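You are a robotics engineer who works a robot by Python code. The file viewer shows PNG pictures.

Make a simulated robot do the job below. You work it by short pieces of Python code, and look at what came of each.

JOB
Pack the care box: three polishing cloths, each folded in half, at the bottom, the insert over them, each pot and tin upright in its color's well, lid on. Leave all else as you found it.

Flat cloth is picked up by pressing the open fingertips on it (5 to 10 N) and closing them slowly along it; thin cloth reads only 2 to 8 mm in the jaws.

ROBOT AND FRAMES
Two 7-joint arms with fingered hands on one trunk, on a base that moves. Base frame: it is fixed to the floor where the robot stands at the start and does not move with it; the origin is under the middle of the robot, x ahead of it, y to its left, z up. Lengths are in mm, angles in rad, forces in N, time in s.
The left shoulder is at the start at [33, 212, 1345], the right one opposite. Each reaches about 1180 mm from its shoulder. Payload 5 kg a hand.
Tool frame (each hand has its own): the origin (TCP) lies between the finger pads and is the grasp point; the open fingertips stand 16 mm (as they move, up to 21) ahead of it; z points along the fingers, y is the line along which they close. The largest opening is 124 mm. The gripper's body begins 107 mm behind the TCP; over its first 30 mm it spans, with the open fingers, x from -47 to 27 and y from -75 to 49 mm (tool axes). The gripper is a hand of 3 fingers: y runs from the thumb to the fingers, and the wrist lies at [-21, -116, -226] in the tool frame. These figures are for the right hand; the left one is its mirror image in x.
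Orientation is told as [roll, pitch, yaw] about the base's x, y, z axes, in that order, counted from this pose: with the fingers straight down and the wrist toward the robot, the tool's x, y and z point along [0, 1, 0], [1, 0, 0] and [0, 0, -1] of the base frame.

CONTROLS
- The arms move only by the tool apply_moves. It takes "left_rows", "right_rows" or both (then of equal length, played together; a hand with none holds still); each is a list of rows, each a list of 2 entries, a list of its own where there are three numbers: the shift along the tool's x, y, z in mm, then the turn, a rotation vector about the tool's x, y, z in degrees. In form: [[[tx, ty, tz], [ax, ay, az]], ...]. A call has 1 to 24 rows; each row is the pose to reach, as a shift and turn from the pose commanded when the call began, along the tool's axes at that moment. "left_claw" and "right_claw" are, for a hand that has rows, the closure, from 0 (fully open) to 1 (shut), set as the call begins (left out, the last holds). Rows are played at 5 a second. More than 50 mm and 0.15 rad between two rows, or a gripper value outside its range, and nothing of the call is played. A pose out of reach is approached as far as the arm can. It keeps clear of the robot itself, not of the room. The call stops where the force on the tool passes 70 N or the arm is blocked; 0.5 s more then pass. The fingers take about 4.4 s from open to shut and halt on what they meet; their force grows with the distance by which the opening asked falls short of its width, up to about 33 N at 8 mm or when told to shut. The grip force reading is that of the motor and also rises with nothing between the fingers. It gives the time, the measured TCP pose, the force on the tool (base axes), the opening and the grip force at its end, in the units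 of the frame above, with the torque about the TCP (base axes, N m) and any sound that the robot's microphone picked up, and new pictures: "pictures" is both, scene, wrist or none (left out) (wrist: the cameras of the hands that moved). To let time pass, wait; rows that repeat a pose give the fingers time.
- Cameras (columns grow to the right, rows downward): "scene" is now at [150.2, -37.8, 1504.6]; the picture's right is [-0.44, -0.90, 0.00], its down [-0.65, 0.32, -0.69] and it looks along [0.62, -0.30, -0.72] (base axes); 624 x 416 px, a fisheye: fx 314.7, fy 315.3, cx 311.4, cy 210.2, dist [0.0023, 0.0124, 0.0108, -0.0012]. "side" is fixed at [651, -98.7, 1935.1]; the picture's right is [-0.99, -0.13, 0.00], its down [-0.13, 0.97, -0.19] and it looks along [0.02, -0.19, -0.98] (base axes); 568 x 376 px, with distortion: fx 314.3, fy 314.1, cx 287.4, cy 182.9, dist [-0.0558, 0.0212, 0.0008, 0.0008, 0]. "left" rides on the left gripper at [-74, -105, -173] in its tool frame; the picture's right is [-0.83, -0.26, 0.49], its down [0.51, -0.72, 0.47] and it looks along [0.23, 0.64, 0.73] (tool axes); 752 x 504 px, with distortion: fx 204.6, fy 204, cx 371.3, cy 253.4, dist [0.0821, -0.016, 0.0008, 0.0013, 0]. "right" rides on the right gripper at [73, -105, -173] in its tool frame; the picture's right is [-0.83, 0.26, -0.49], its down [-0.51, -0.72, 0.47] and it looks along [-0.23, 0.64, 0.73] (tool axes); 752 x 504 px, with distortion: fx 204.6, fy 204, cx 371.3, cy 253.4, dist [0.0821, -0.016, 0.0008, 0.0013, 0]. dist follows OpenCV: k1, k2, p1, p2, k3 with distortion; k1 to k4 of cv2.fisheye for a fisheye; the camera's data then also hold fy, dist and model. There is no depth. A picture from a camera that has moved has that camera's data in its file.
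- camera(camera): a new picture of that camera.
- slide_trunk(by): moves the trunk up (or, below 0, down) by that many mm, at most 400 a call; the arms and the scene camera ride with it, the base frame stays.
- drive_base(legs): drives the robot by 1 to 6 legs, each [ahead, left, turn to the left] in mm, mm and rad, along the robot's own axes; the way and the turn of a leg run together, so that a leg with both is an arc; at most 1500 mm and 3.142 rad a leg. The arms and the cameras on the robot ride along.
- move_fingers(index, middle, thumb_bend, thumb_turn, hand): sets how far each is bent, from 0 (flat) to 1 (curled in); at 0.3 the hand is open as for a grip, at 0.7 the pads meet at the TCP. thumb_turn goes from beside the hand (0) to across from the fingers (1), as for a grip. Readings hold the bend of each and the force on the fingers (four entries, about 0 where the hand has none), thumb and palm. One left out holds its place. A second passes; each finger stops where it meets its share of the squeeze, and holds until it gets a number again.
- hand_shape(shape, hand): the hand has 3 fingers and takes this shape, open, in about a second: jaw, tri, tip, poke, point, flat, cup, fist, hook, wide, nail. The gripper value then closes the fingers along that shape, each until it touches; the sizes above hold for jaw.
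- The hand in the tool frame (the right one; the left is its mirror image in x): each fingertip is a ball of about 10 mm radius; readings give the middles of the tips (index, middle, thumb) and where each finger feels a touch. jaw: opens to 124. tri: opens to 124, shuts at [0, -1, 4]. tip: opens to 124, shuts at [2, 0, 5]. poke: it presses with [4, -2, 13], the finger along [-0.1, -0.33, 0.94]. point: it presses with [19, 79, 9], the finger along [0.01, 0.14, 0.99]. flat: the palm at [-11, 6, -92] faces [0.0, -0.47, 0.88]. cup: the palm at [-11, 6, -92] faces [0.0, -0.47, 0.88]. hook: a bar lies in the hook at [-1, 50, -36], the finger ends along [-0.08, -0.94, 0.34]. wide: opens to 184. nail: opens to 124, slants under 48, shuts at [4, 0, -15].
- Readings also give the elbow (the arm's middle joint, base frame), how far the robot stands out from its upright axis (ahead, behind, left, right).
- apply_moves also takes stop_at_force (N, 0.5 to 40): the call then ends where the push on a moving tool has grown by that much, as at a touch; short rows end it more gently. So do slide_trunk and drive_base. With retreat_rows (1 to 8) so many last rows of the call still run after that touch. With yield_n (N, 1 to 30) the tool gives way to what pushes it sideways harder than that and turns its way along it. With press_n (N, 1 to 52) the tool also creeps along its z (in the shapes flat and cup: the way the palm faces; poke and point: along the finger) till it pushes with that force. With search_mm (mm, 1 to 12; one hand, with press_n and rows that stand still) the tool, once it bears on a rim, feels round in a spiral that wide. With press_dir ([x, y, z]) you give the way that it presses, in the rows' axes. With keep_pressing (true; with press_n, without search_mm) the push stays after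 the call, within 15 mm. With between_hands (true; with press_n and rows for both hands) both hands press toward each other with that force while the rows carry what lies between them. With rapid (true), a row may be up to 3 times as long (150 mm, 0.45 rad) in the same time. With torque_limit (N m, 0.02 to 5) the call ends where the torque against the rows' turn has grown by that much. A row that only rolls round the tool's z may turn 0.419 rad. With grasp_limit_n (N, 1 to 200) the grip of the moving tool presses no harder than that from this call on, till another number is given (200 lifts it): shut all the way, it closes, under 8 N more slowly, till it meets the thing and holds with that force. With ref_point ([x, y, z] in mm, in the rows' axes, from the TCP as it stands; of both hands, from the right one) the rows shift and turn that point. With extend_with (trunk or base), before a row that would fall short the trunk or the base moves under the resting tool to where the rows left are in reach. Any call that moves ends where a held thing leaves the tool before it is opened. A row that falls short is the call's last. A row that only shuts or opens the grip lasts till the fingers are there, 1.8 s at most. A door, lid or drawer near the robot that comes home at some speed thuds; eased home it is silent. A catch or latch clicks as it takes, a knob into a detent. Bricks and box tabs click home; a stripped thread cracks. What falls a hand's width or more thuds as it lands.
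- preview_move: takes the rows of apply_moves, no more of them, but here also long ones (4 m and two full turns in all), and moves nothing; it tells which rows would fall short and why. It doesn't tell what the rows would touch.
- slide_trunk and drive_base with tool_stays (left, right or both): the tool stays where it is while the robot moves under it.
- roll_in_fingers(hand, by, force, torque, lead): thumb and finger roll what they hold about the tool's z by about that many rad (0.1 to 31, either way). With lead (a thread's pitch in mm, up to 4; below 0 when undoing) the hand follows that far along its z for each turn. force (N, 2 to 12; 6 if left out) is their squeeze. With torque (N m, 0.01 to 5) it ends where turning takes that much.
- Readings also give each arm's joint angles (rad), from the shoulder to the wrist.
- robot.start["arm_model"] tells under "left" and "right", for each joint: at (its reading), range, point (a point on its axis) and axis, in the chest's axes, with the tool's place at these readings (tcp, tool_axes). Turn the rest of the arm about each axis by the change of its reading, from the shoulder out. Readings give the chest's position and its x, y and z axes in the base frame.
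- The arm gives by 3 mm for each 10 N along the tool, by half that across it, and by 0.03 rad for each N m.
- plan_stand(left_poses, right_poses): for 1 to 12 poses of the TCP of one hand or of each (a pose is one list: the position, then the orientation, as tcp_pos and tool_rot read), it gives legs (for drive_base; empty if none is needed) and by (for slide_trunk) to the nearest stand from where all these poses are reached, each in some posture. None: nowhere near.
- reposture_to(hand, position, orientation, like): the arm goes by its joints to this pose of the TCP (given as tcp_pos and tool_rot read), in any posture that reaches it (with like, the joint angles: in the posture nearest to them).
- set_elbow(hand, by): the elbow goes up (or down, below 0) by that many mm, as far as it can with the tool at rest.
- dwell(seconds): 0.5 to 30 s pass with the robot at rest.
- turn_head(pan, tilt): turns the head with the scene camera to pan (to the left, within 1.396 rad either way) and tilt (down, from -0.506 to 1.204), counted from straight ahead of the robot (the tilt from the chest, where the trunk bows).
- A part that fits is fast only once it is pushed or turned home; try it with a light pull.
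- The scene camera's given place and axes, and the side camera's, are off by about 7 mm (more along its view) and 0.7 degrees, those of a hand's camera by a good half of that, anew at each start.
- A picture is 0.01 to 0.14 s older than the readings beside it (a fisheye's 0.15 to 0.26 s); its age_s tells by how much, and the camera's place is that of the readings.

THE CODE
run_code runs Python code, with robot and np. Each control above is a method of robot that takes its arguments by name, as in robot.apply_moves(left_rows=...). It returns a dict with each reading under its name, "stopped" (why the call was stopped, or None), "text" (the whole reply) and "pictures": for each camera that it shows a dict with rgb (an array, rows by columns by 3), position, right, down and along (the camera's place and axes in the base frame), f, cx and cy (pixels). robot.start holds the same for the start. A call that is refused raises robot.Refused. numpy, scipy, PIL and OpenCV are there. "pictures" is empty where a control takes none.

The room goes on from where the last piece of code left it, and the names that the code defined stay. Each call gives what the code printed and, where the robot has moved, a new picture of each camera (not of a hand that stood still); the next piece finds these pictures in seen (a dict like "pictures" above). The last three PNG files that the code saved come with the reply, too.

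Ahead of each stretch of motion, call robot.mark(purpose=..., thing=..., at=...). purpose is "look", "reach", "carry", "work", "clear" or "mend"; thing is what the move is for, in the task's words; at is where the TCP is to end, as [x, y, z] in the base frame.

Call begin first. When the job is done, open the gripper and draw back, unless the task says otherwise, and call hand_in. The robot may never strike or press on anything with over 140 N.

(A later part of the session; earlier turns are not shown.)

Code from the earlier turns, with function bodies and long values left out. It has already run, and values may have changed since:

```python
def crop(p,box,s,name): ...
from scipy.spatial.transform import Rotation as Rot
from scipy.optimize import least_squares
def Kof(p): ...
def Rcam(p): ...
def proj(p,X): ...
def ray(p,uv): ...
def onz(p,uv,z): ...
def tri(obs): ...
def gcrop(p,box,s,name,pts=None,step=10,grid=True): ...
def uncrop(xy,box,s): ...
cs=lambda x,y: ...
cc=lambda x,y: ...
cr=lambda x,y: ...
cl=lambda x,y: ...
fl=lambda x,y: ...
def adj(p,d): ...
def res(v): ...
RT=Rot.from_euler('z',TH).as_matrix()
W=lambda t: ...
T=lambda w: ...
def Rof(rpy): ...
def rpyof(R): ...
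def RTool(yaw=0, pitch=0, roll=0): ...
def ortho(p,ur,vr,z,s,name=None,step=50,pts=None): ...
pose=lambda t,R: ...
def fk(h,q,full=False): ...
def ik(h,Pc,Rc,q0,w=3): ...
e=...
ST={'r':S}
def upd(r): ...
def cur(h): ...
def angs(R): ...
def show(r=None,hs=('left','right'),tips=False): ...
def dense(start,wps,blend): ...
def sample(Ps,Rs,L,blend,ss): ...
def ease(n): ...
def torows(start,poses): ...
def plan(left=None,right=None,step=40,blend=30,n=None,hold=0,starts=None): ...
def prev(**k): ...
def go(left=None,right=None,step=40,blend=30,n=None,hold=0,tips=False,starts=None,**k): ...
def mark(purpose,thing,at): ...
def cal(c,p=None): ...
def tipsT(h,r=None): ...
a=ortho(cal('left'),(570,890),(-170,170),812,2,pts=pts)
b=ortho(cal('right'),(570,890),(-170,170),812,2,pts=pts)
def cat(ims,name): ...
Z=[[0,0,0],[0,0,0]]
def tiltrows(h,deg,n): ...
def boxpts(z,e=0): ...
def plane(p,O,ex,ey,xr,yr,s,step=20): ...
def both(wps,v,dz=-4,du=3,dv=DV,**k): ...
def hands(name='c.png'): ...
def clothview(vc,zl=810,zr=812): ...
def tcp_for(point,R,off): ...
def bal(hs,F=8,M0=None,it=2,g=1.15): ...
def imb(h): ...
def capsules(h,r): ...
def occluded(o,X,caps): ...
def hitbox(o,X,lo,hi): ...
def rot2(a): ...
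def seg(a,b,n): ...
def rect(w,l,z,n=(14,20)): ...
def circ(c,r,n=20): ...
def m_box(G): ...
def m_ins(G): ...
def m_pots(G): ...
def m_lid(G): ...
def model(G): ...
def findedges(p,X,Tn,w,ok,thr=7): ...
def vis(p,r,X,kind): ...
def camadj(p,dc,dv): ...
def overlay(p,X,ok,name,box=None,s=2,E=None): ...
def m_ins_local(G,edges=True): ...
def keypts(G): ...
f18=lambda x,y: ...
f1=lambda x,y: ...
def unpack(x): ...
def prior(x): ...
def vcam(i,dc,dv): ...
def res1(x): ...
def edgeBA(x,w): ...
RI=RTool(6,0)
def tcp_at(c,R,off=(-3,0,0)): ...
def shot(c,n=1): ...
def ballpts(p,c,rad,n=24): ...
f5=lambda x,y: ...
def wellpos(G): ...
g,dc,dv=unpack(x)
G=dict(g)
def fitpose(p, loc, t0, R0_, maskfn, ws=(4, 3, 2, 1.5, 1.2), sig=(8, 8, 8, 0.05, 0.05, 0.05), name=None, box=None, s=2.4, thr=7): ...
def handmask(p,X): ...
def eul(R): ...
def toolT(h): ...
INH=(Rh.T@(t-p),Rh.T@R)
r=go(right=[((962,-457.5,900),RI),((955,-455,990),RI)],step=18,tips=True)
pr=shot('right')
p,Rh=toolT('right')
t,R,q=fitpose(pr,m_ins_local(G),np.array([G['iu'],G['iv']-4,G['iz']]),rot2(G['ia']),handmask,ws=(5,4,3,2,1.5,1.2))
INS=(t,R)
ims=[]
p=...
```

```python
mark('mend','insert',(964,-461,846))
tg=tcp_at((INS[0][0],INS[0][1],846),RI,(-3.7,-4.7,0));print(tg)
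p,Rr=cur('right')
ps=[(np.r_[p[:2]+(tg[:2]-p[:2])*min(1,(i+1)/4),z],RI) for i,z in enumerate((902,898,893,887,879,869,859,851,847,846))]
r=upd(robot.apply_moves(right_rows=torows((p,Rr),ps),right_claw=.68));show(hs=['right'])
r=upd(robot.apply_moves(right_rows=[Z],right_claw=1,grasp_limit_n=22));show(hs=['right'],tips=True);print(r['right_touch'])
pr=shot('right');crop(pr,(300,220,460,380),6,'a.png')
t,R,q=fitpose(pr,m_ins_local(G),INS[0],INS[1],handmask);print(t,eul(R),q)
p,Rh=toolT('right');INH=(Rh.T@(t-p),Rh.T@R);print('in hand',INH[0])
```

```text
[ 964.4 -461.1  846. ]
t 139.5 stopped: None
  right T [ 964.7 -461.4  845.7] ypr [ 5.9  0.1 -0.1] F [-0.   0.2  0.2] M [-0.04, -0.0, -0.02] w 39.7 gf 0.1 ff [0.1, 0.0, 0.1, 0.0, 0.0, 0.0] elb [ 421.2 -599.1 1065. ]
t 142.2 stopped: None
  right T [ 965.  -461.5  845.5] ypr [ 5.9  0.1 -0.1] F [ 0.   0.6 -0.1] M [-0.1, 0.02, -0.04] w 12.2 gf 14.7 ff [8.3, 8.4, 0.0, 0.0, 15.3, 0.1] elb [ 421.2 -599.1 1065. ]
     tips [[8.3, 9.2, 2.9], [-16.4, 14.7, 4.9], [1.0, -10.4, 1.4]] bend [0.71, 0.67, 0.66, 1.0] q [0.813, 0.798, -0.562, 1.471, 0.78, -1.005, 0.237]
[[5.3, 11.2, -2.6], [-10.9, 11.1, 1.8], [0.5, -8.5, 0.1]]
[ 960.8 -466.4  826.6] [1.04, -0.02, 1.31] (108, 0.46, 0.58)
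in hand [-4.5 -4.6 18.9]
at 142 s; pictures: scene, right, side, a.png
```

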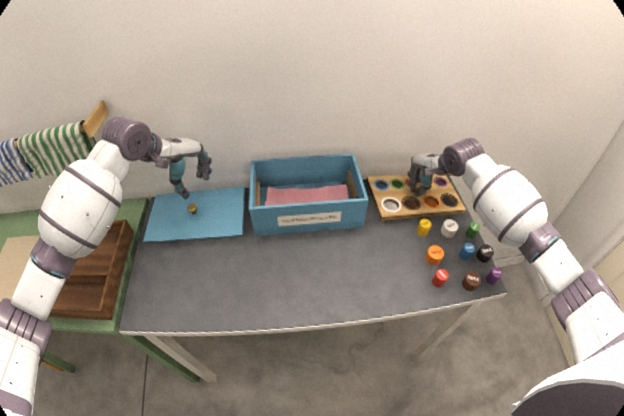

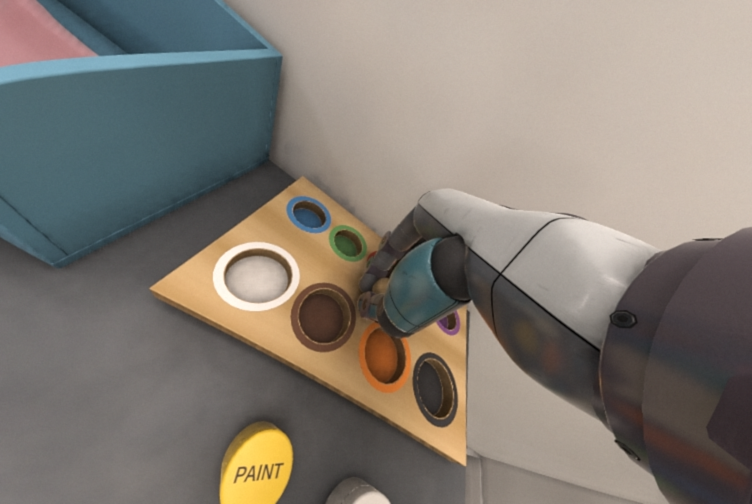

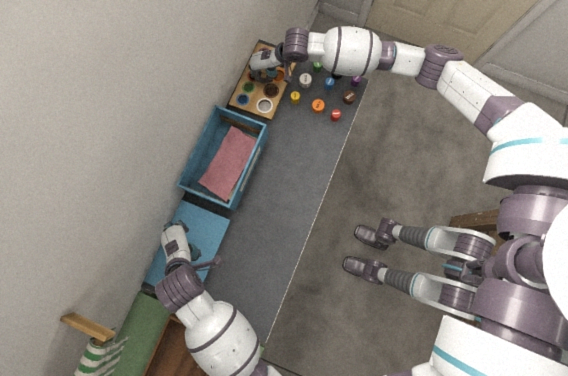

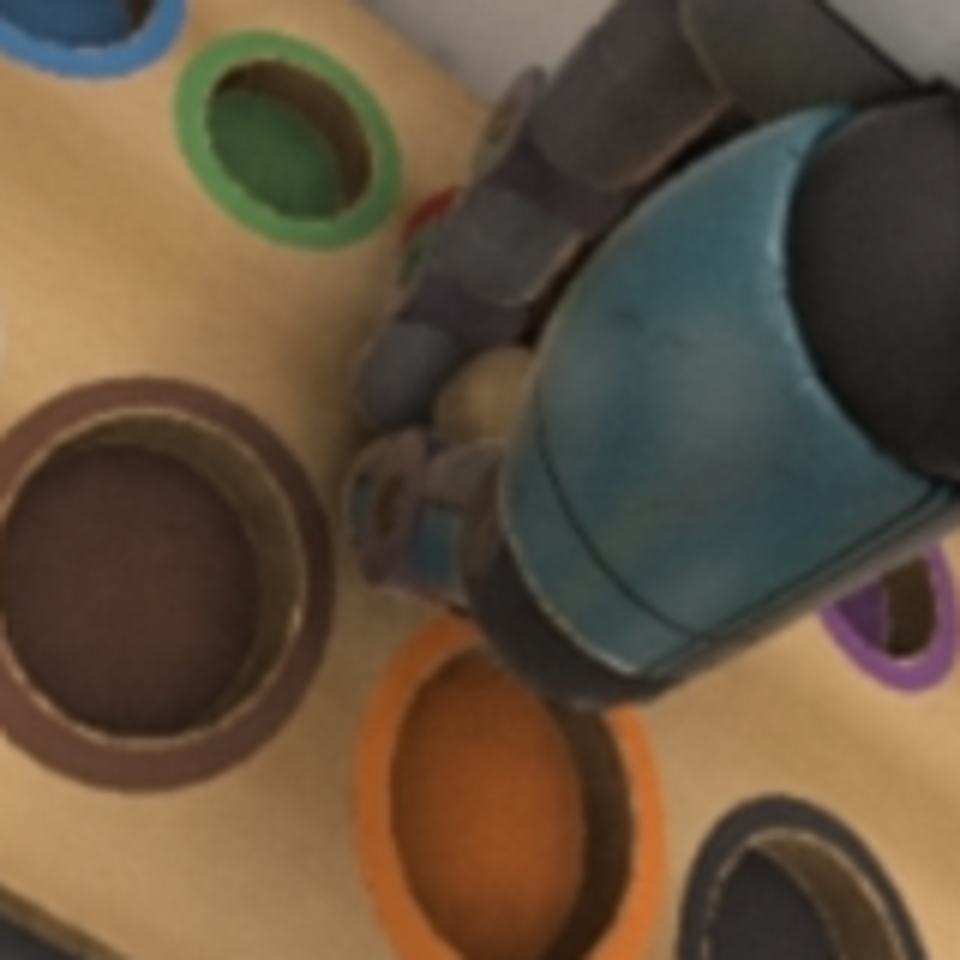

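```python
import time
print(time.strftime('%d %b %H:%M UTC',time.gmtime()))
rr=robot.camera(camera='right');upd(rr);show(hs=['right'],tips=True);print(rr.get('right_touch'))
pr=shot('right')
def pnp(p,loc,uvs,t0,R0_):
    loc=np.array(loc,float);uvs=np.array(uvs,float)
    f=lambda d:(proj(p,W(loc@(Rot.from_rotvec(d[3:]).as_matrix()@R0_).T+t0+d[:3]))-uvs).ravel()
    s=least_squares(f,np.zeros(6),x_scale=[1,1,1,.003,.003,.003]);return t0+s.x[:3],Rot.from_rotvec(s.x[3:]).as_matrix()@R0_,s.fun.round(1)
wp=wellpos(G);a,b=G['iW']/2,G['iL']/2
t,R,e=pnp(pr,[(-a,b,0),(a,b,0),(-a,-b,0),wp['blue'],wp['green'],wp['white'],wp['brown'],wp['black']],[f1(149,288),f1(303,177),f1(466,463),f1(309,215),f1(348,243),f1(256,276),f1(323,317),f1(435,389)],INS[0],INS[1]);print(t,eul(R),e)
t,R,q=fitpose(pr,m_ins_local(G),t,R,handmask,ws=(3,2,1.5,1.2),name='a.png',box=(100,150,520,504),s=3);print(t,eul(R),q)
p,Rh=toolT('right');INH=(Rh.T@(t-p),Rh.T@R);print('in hand',INH[0])
```

```text
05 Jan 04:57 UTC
Traceback (most recent call last):
  File "code64", line 4, in <module>
    rr=robot.camera(camera='right');upd(rr);show(hs=['right'],tips=True);print(rr.get('right_touch'))
                                            ~~~~^^^^^^^^^^^^^^^^^^^^^^^^
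  File "code6", line 11, in show
    print('t',r['time'],'stopped:',r['stopped'])
              ~^^^^^^^^
KeyError: 'time'
at 142 s; pictures: none, as the robot has not moved
```

```python
upd(r);show(hs=['right'],tips=True)
pr=shot('right')
def pnp(p,loc,uvs,t0,R0_):
    loc=np.array(loc,float);uvs=np.array(uvs,float)
    f=lambda d:(proj(p,W(loc@(Rot.from_rotvec(d[3:]).as_matrix()@R0_).T+t0+d[:3]))-uvs).ravel()
    s=least_squares(f,np.zeros(6),x_scale=[1,1,1,.003,.003,.003]);return t0+s.x[:3],Rot.from_rotvec(s.x[3:]).as_matrix()@R0_,s.fun.round(1)
wp=wellpos(G);a,b=G['iW']/2,G['iL']/2
t,R,e=pnp(pr,[(-a,b,0),(a,b,0),(-a,-b,0),wp['blue'],wp['green'],wp['white'],wp['brown'],wp['black']],[f1(149,288),f1(303,177),f1(466,463),f1(309,215),f1(348,243),f1(256,276),f1(323,317),f1(435,389)],INS[0],INS[1]);print(t,eul(R),e)
t,R,q=fitpose(pr,m_ins_local(G),t,R,handmask,ws=(3,2,1.5,1.2),name='a.png',box=(100,150,520,504),s=3);print(t,eul(R),q)
p,Rh=toolT('right');INH=(Rh.T@(t-p),Rh.T@R);print('in hand',INH[0])
```

```text
t 142.2 stopped: None
  right T [ 965.  -461.5  845.5] ypr [ 5.9  0.1 -0.1] F [ 0.   0.6 -0.1] M [-0.1, 0.02, -0.04] w 12.2 gf 14.7 ff [8.3, 8.4, 0.0, 0.0, 15.3, 0.1] elb [ 421.2 -599.1 1065. ]
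     tips [[8.3, 9.2, 2.9], [-16.4, 14.7, 4.9], [1.0, -10.4, 1.4]] bend [0.71, 0.67, 0.66, 1.0] q [0.813, 0.798, -0.562, 1.471, 0.78, -1.005, 0.237]
[ 966.1 -466.9  828.6] [0.93, -0.46, 0.55] [-0.5  2.3 -1.6 -0.2 -1.4  3.5 -0.2  0.  -0.5 -0.2  3.3 -0.9  0.7 -2.7 -0.6 -3.3]
[ 966.1 -468.4  830. ] [1.12, 1.11, 1.94] (224, 0.18, 0.95)
in hand [-6.9  0.4 15.5]
at 142 s; pictures: a.png
```

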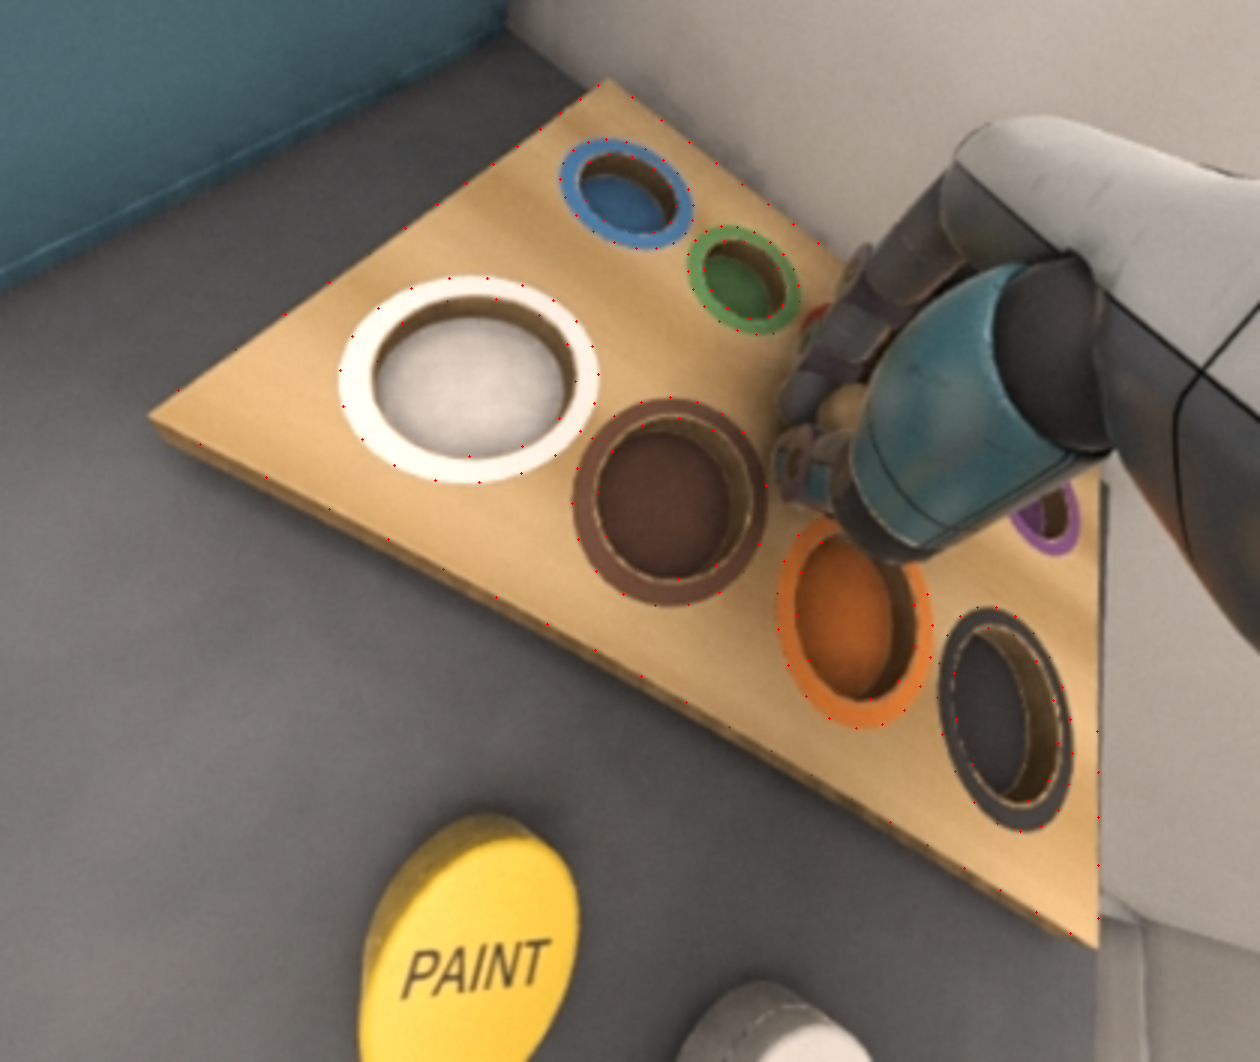

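```python
def hand_for(t,R,INH_):
    Rh=R@INH_[1].T;return np.array(t,float)-Rh@INH_[0],RT@Rh
def insfit(name='a.png',ws=(5,4,3,2,1.5,1.2)):
    global INH
    pr=shot('right');p,Rh=toolT('right')
    t,R,q=fitpose(pr,m_ins_local(G),p+Rh@INH[0],Rh@INH[1],handmask,ws=ws,name=name,box=(100,120,520,504),s=2.6)
    print('insert',t,eul(R),q,'in hand',Rh.T@(t-p))
    if q[2]>.85: INH=(Rh.T@(t-p),Rh.T@R)
    return t,R,q
mark('carry','insert',(962,-117,893))
r=go(right=[((959,-460,870),RI)],step=9,tips=True);print(r.get('right_touch'))
if r['stopped'] is None: t,R,q=insfit()
```

```text
t 144.2 stopped: None
  right T [ 958.  -459.6  870.3] ypr [ 5.9  0.2 -0.1] F [-0.   0.2 -3.8] M [-0.01, 0.01, -0.02] w 9.0 gf 22.0 ff [14.6, 18.7, 0.0, 0.1, 21.6, 0.0] elb [ 418.3 -607.1 1072.9]
     tips [[9.1, 7.8, 3.3], [-15.1, 14.7, 5.2], [2.3, -8.9, 1.1]] bend [0.71, 0.67, 0.68, 1.0] q [0.815, 0.822, -0.55, 1.525, 0.787, -1.047, 0.26]
[[6.2, 8.5, -2.1], [-11.8, 11.7, 3.6], [1.2, -5.9, 0.1]]
insert [ 958.9 -466.1  854.6] [0.34, 1.78, 3.88] (226, 0.17, 0.96) in hand [-6.5  0.3 15.7]
at 144 s; pictures: scene, right, side, a.png
```

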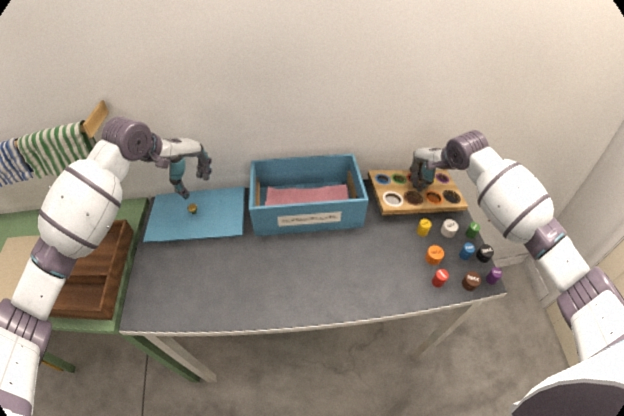

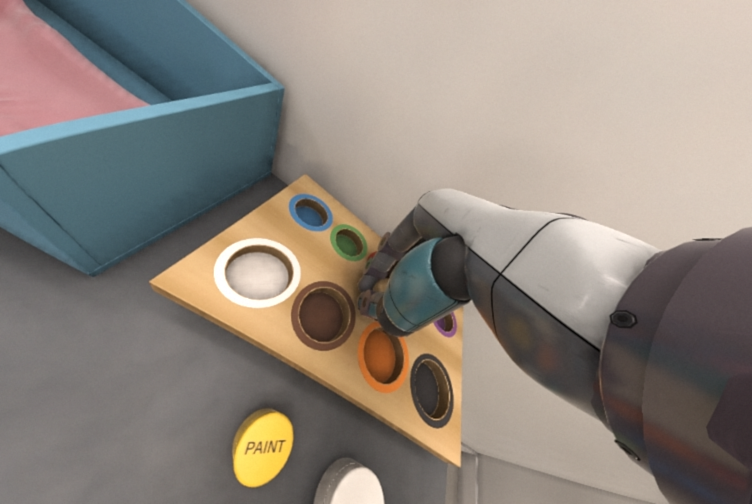

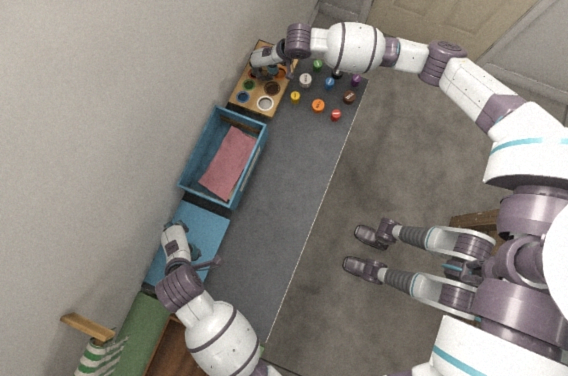

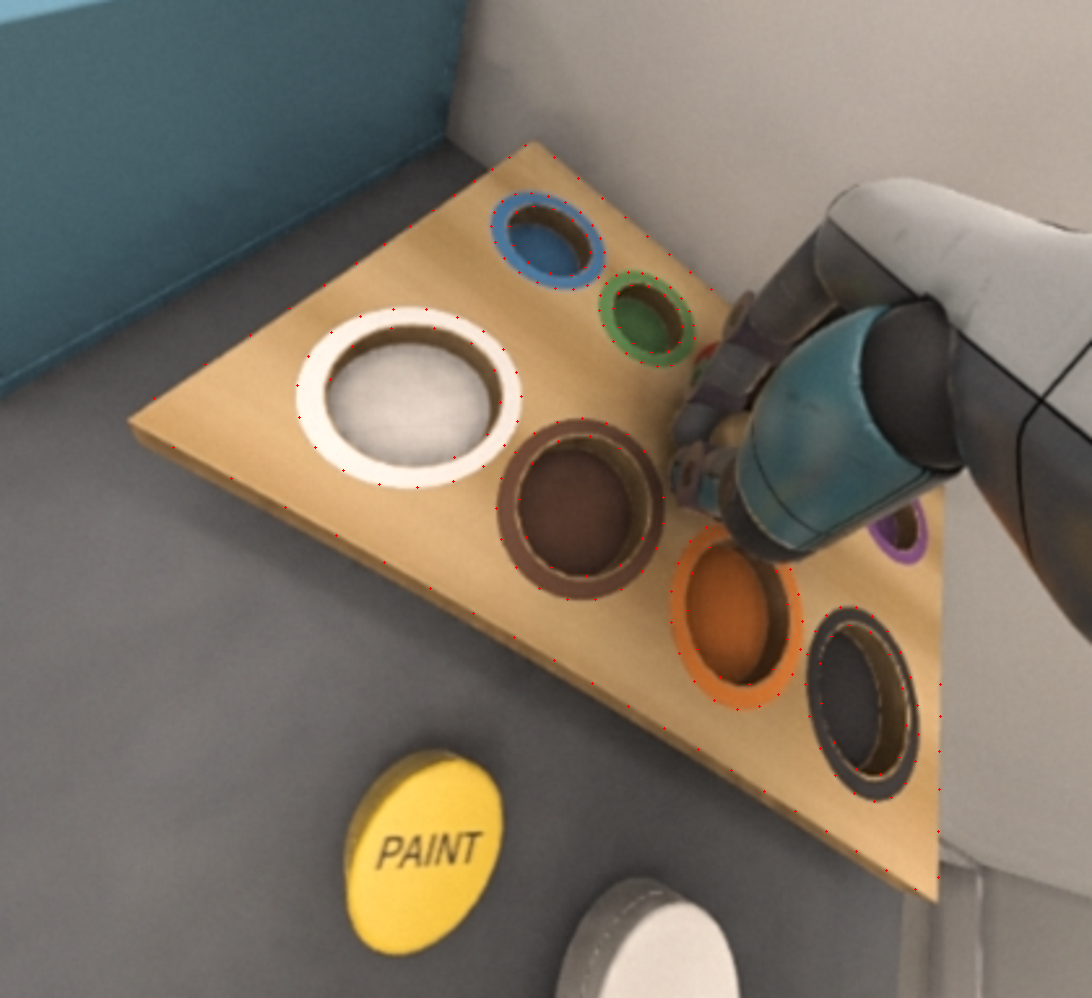

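```python
Rlev=rot2(G['ba'])
w1=hand_for((955,-464,920),Rlev,INH);w2=hand_for((955,-440,968),Rlev,INH)
r=go(right=[w1,w2],step=20,blend=25,tips=True);print(r.get('right_touch'))
if r['stopped'] is None: t,R,q=insfit()
```

```text
t 146.4 stopped: None
  right T [ 953.4 -433.3  982.3] ypr [ 5.4 -1.6 -3.9] F [-0.   0.4 -4.1] M [-0.04, 0.01, -0.02] w 7.8 gf 22.4 ff [11.6, 17.4, 0.0, 0.0, 26.4, 0.1] elb [ 435.8 -618.9 1102.9]
     tips [[9.2, 7.8, 2.3], [-17.0, 13.8, 4.8], [1.4, -7.8, 0.9]] bend [0.71, 0.67, 0.68, 1.0] q [0.911, 0.857, -0.548, 1.705, 0.737, -1.239, 0.365]
[[3.4, 9.3, -3.1], [-11.8, 10.7, 4.3], [0.9, -6.5, 1.5]]
insert [ 955.2 -441.5  967.3] [-2.26, -0.17, -0.86] (228, 0.18, 0.94) in hand [-7.4  0.6 15.5]
at 146 s; pictures: scene, right, side, a.png
```

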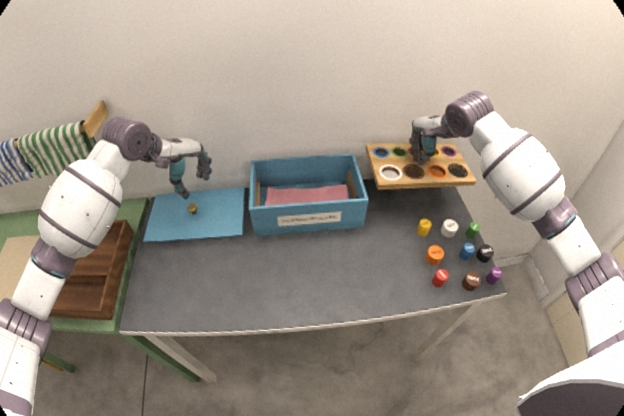

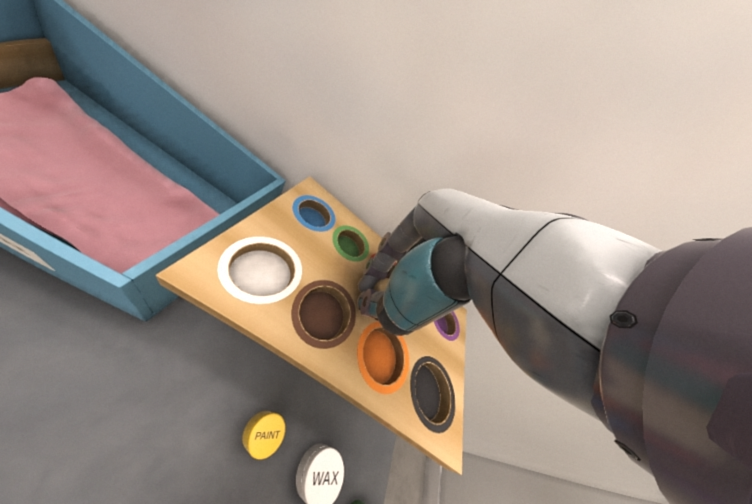

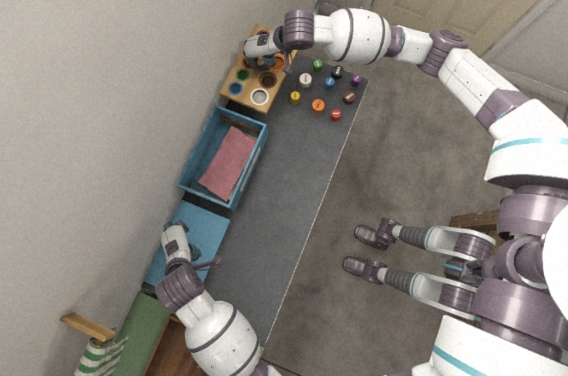

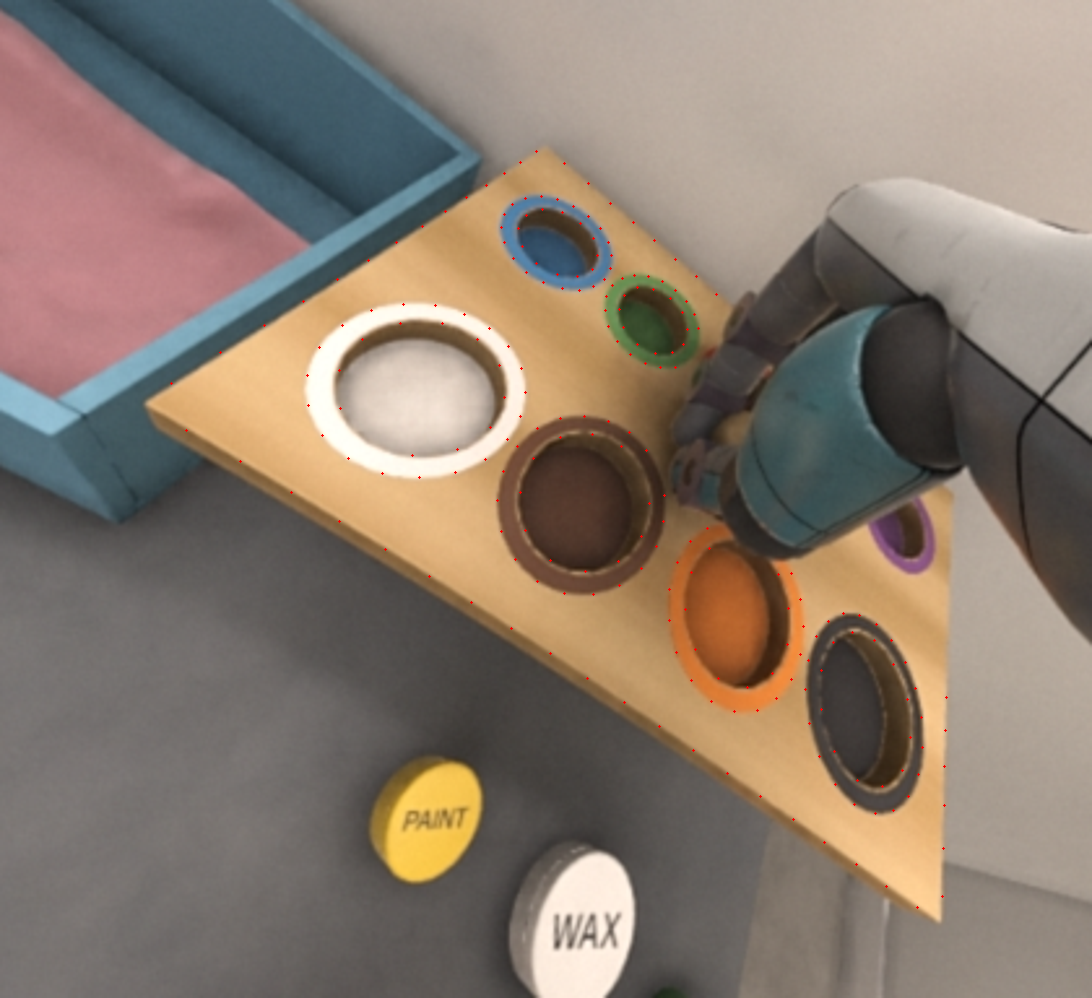

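```python
def box_local(inner=True):
    o=[rect(G['bW']-e,G['bL']-e,0,(18,26)) for e in((0,2*G['bt']) if inner else (0,))];return np.vstack([a[0] for a in o]),np.vstack([a[1] for a in o])
def slabmask(t,R,th=18):
    def m(p,X):
        o=R.T@(T(p['position'])-t);Y=(T(X)-t)@R;d=Y-o;lo=np.array([-G['iW']/2-2,-G['iL']/2-2,-th-2]);hi=np.array([G['iW']/2+2,G['iL']/2+2,2])
        with np.errstate(all='ignore'): t1=(lo-o)/d;t2=(hi-o)/d
        tn=np.minimum(t1,t2).max(1);tf=np.maximum(t1,t2).min(1)
        return handmask(p,X)&~((tn<tf)&(tn<1))
    return m
def boxfit(p,mask,name=None,box=None,s=2,t0=None):
    return fitpose(p,box_local(),np.array([G['bu'],G['bv'],G['bz']]) if t0 is None else t0,rot2(G['ba']),mask,ws=(2.5,2,1.5,1.2),sig=(3,3,1.5,.003,.003,.008),name=name,box=box,s=s,thr=5)
w1=hand_for((957,-200,968),Rlev,INH);w2=hand_for((961,G['bv'],952),Rlev,INH)
r=go(right=[w1,w2],step=32,blend=40,tips=True)
t,R,q=insfit(None)
tb,Rb,qb=boxfit(cal('right'),slabmask(t,R),'a.png',(0,100,560,504),2.3);print('box(right cam)',tb,eul(Rb),qb,'rel',Rb.T@(t-tb),eul(Rb.T@R))
plf=shot('left')
tl,Rl,ql=fitpose(plf,m_ins_local(G),t,R,handmask,ws=(4,3,2,1.5,1.2),name='b.png',box=(360,0,680,260),s=3.5);tbl,Rbl,qbl=boxfit(plf,slabmask(tl,Rl))
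print('left cam',tl,eul(Rl),ql,'box',tbl,eul(Rbl),qbl,'rel',Rbl.T@(tl-tbl),eul(Rbl.T@Rl))
```

```text
t 149.2 stopped: None
  right T [ 957.5 -109.6  967.4] ypr [ 7.4 -1.4 -3.1] F [-0.3  0.3 -3.5] M [-0.05, -0.02, -0.02] w 7.1 gf 21.8 ff [16.2, 23.1, 0.0, 0.0, 27.1, 0.0] elb [ 547.2 -433.6 1042. ]
     tips [[9.2, 7.8, 2.3], [-15.0, 15.6, 5.0], [1.9, -7.2, 1.7]] bend [0.71, 0.67, 0.68, 1.0] q [1.038, 0.401, -0.789, 1.712, 0.386, -1.477, 0.642]
insert [ 960.  -117.2  951.9] [2.28, -0.51, 0.89] (226, 0.16, 0.93) in hand [-7.1  1.2 16. ]
box(right cam) [ 963.1 -117.   919.8] [-0.57, 0.0, -0.0] (36, 0.35, 0.78) rel [-3.1 -0.3 32.1] [2.86, -0.51, 0.89]
left cam [ 960.5 -117.3  949.8] [2.33, -0.38, 0.75] (254, 0.15, 0.95) box [ 963.4 -117.4  918.6] [-0.47, 0.09, 0.06] (75, 0.2, 0.93) rel [-3.   0.1 31.2] [2.81, -0.47, 0.69]
at 149 s; pictures: scene, right, side, a.png, b.png
```

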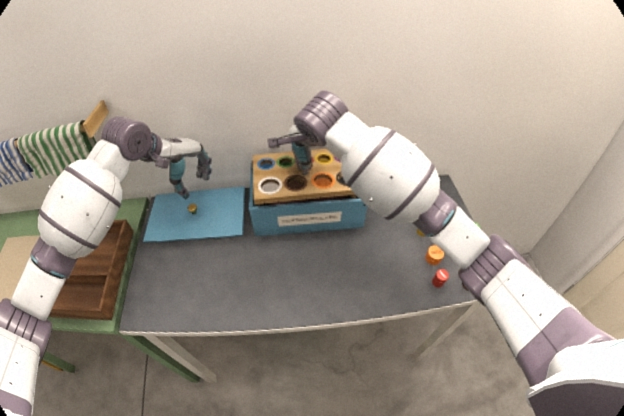

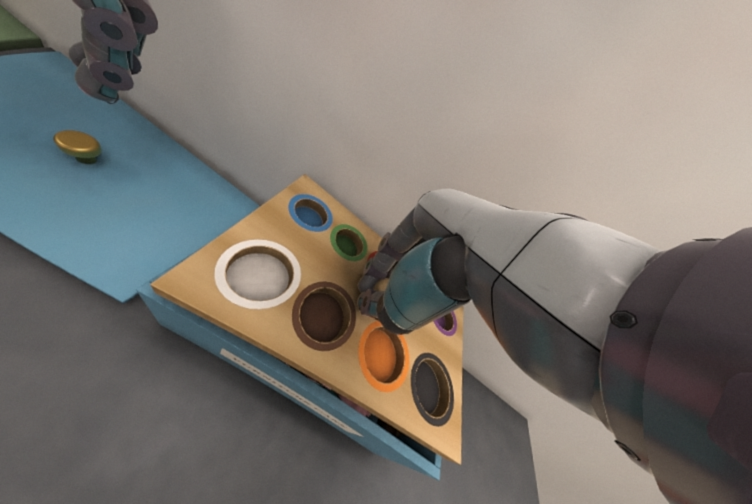

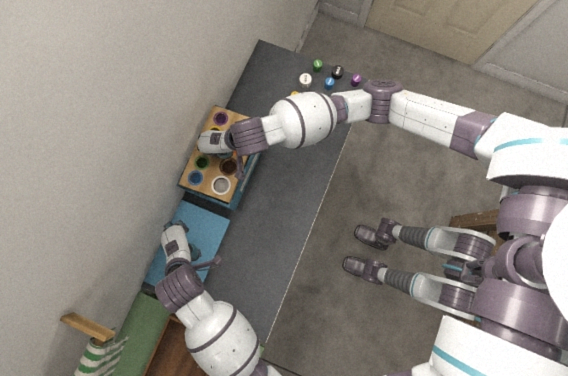

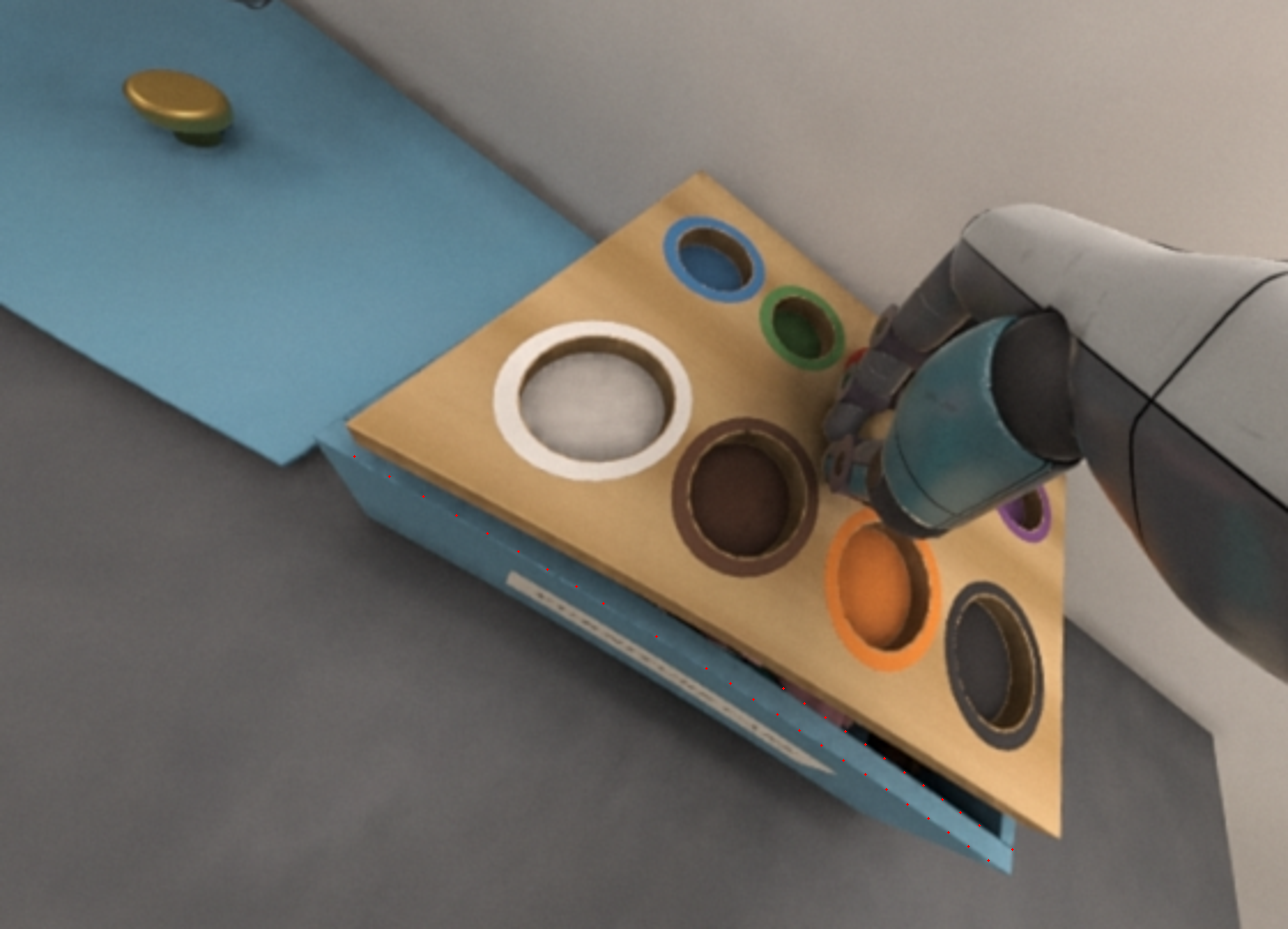

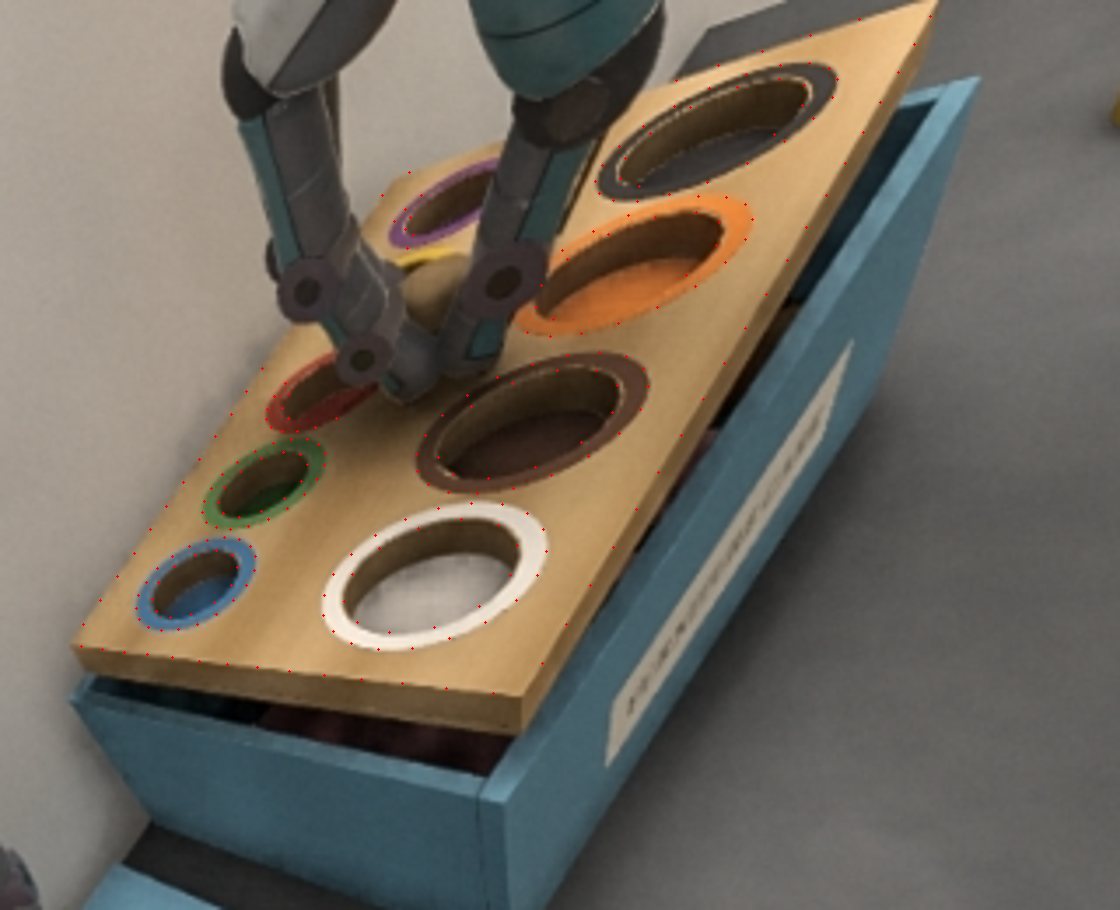

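```python
BOXL=(tbl,Rbl)
def relins(name='b.png'):
    t,R,q=insfit(None)
    plf=shot('left')
    tl,Rl,ql=fitpose(plf,m_ins_local(G),t+[.5,0,-2],R,lambda p,X:handmask(p,X)&~boxwalls(p,X),ws=(3,2,1.5,1.2),name=name,box=(360,0,680,290),s=3.2)
    tb,Rb,qb=boxfit(plf,slabmask(tl,Rl),t0=BOXL[0])
    rel=(Rb.T@(tl-tb),Rb.T@Rl);print('left cam rel',rel[0],eul(rel[1]),ql,'box',tb,eul(Rb),qb)
    return t,R,rel
def boxwalls(p,X):
    a,b,w=G['bW']/2+1,G['bL']/2+1,G['bt']+2;u,v,z=G['bu'],G['bv'],G['bz']
    o=np.array(p['position']);m=np.zeros(len(X),bool)
    for lo,hi in(((u-a,v-b),(u-a+w,v+b)),((u-a,v+b-w),(u+a,v+b)),((u-a,v-b),(u+a,v-b+w))): m|=hitbox(o,X,np.array([*lo,800]),np.array([*hi,z]))
    return m
def servo(t,R,rel,zrel,du=0):
    # box pose as seen in the right hand's frame, from the relative pose
    Rb=R@rel[1].T;tb=t-Rb@rel[0];return hand_for(tb+Rb@np.array([du,0,zrel]),Rb,INH)
rel=(Rbl.T@(tl-tbl),Rbl.T@Rl)
r=go(right=[servo(t,R,rel,23)],n=4)
t,R,rel=relins()
```

```text
t 150.2 stopped: None
  right T [ 960.2 -109.   959.5] ypr [ 5.  -1.  -3.5] F [-0.3  0.2 -3.6] M [-0.04, -0.02, -0.03] w 6.5 gf 22.2 ff [22.9, 22.4, 0.1, 0.1, 25.7, 0.0] elb [ 550.1 -428.6 1041.9]
insert [ 961.9 -117.   943.8] [-0.9, 0.14, -0.1] (228, 0.17, 0.96) in hand [-7.1  0.6 16.2]
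left cam rel [-0.5 -0.3 22.9] [-0.52, 0.22, -0.23] (257, 0.15, 0.96) box [ 962.8 -117.   919.1] [-0.27, 0.03, -0.0] (84, 0.12, 0.99)
at 150 s; pictures: scene, right, side, b.png
```

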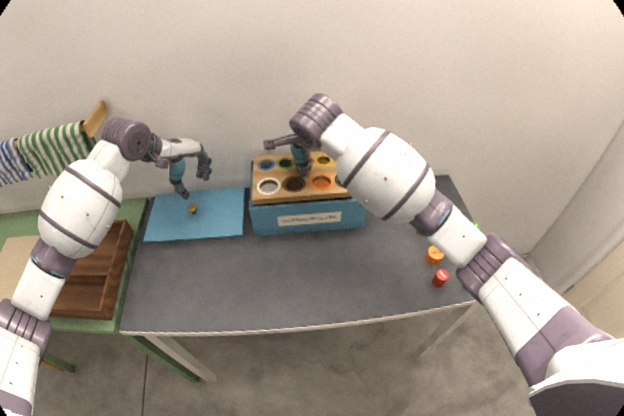

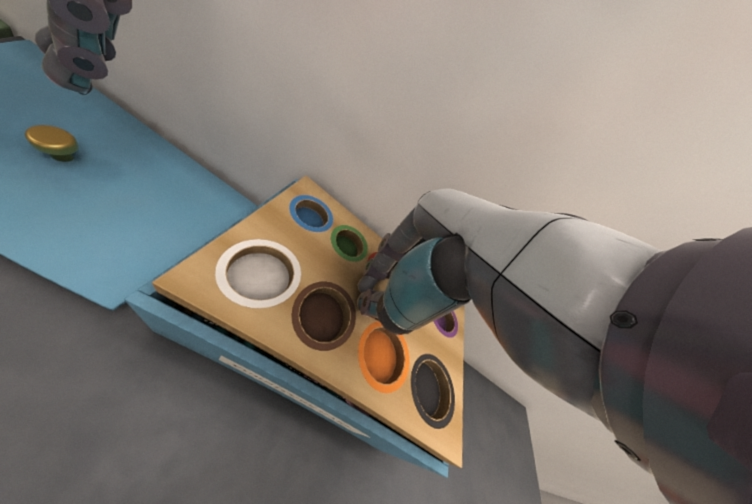

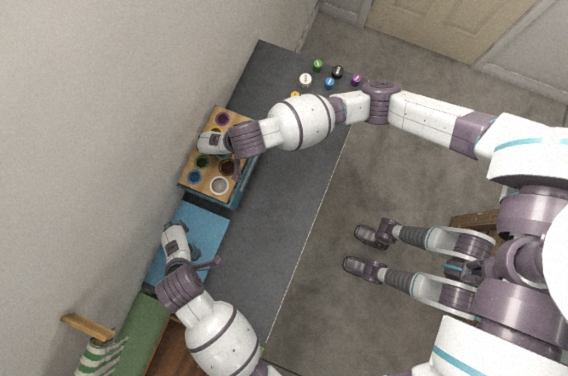

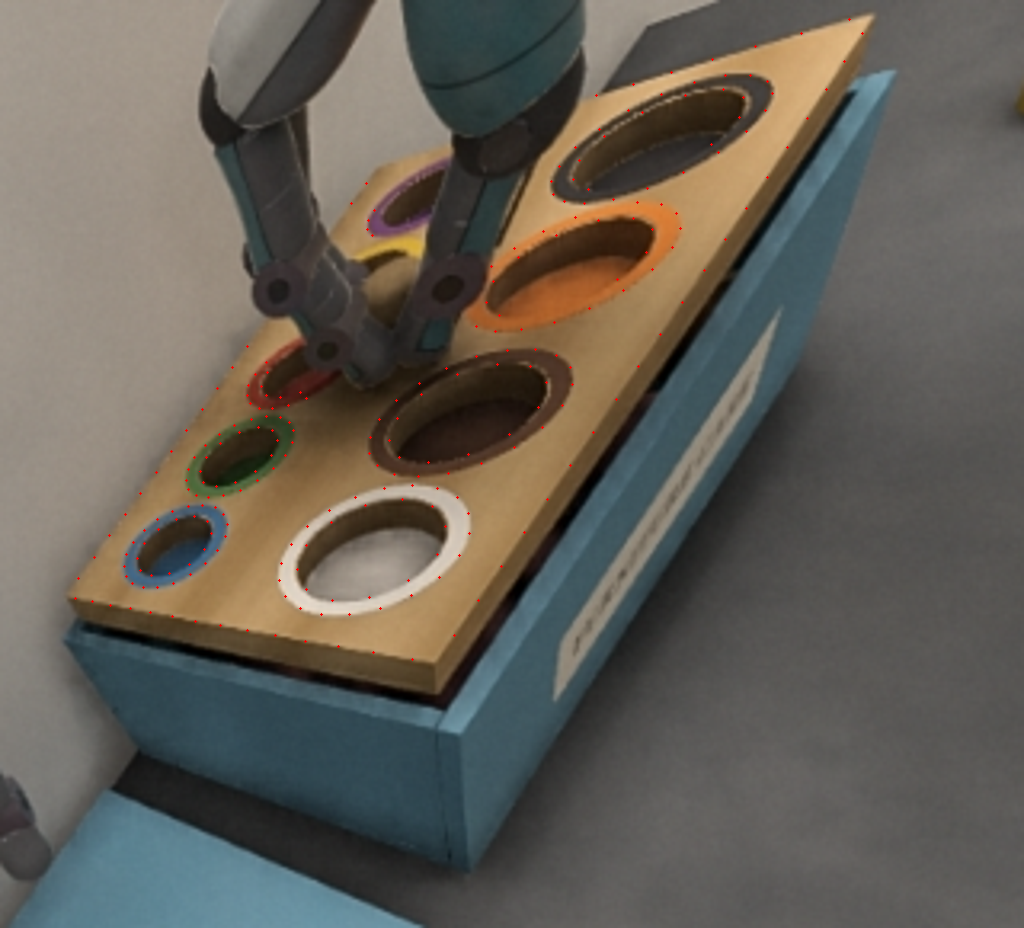

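```python
r=go(right=[servo(t,R,rel,6)],n=4,stop_at_force=2.5)
t,R,rel=relins()
```

```text
t 151.4 stopped: None
  right T [ 961.5 -109.5  941.9] ypr [ 5.4 -1.4 -3.6] F [-0.3  0.3 -3.4] M [-0.05, -0.01, -0.04] w 6.5 gf 22.3 ff [21.2, 22.1, 0.1, 0.1, 26.2, 0.0] elb [ 544.1 -429.1 1035.8]
insert [ 963.3 -117.9  926.5] [-0.14, -0.33, -0.34] (228, 0.16, 0.95) in hand [-7.5  0.6 15.9]
left cam rel [ 0.6 -0.7  5.8] [0.16, -0.1, -0.53] (246, 0.15, 0.98) box [ 962.9 -117.3  918.7] [-0.27, -0.0, 0.07] (90, 0.07, 1.0)
at 151 s; pictures: scene, right, side, b.png
```

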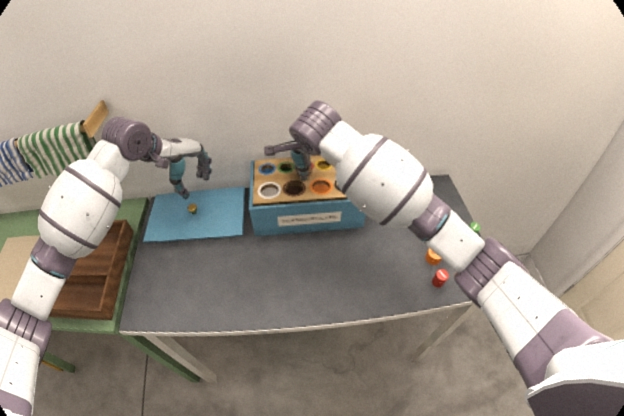

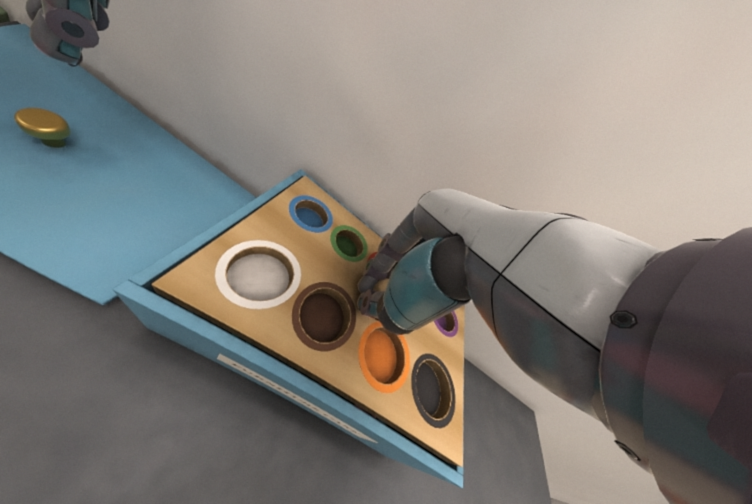

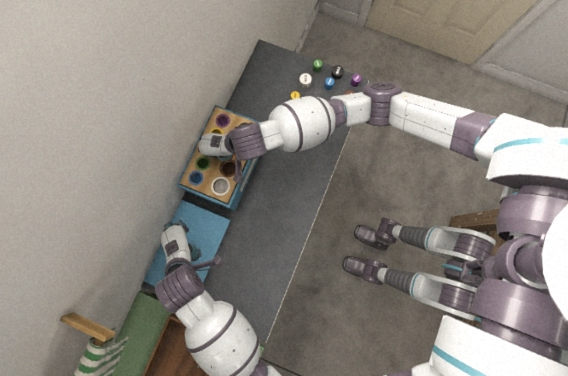

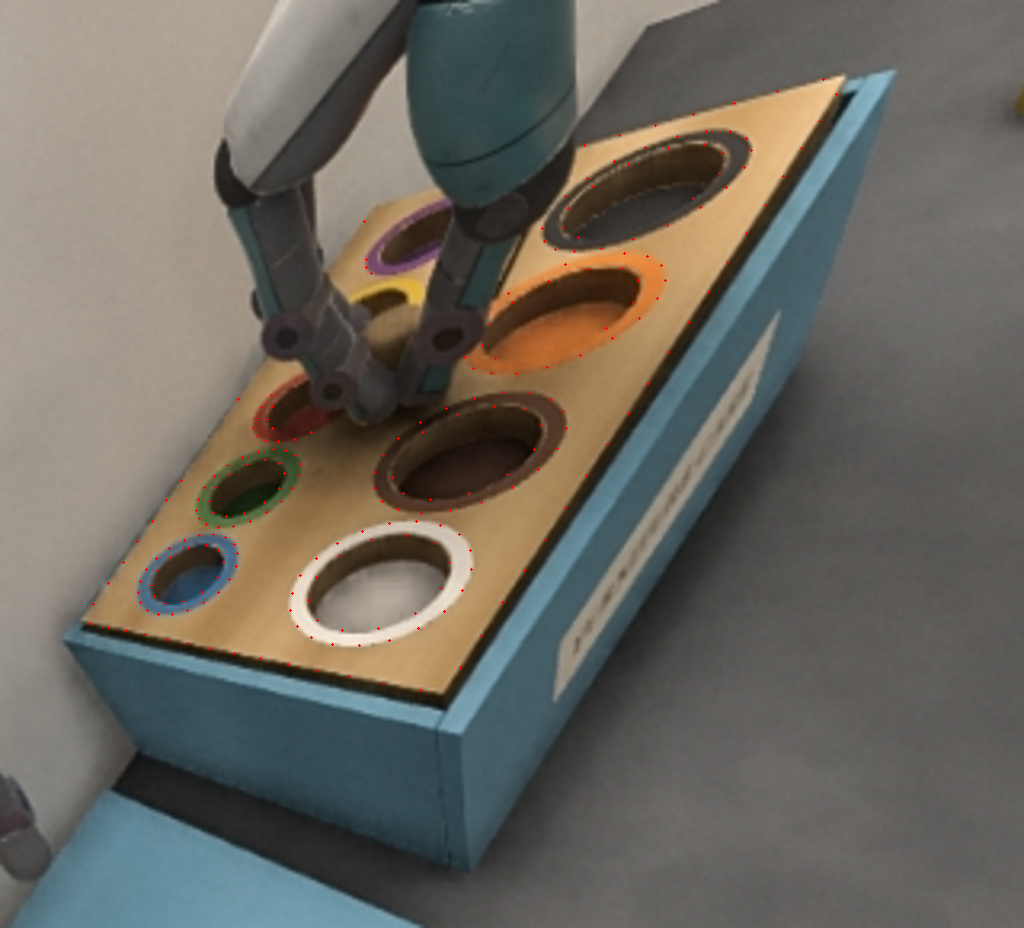

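```python
r=go(right=[servo(t,R,rel,-52,du=-.5)],n=10,stop_at_force=3.2,tips=True)
t,R,rel=relins()
```

```text
t 154.3 stopped: stopped in row 9 (right hand): the force on the tool changed by as much as was asked; the commanded pose now lies on the row's line, as far along as the tool got
  right T [ 960.5 -108.3  894.9] ypr [ 5.4 -1.3 -2.9] F [ 0.4  0.1 -1.8] M [0.05, 0.02, -0.03] w 6.7 gf 21.8 ff [13.2, 24.6, 0.1, 0.1, 28.9, 0.1] elb [ 527.7 -426.2 1017.7]
     tips [[9.3, 8.7, 3.3], [-15.8, 14.4, 5.4], [1.9, -7.2, 1.7]] bend [0.71, 0.67, 0.68, 1.0] q [0.974, 0.389, -0.82, 1.637, 0.312, -1.372, 0.686]
insert [ 962.4 -116.2  879.3] [0.4, -0.2, 0.15] (205, 0.21, 0.93) in hand [-7.3  0.8 16. ]
left cam rel [ -0.9   0.9 -40.9] [0.7, 0.03, 0.03] (182, 0.15, 0.96) box [ 963.2 -117.5  918.4] [-0.25, 0.02, 0.0] (129, 0.12, 0.98)
at 154 s; pictures: scene, right, side, b.png
```

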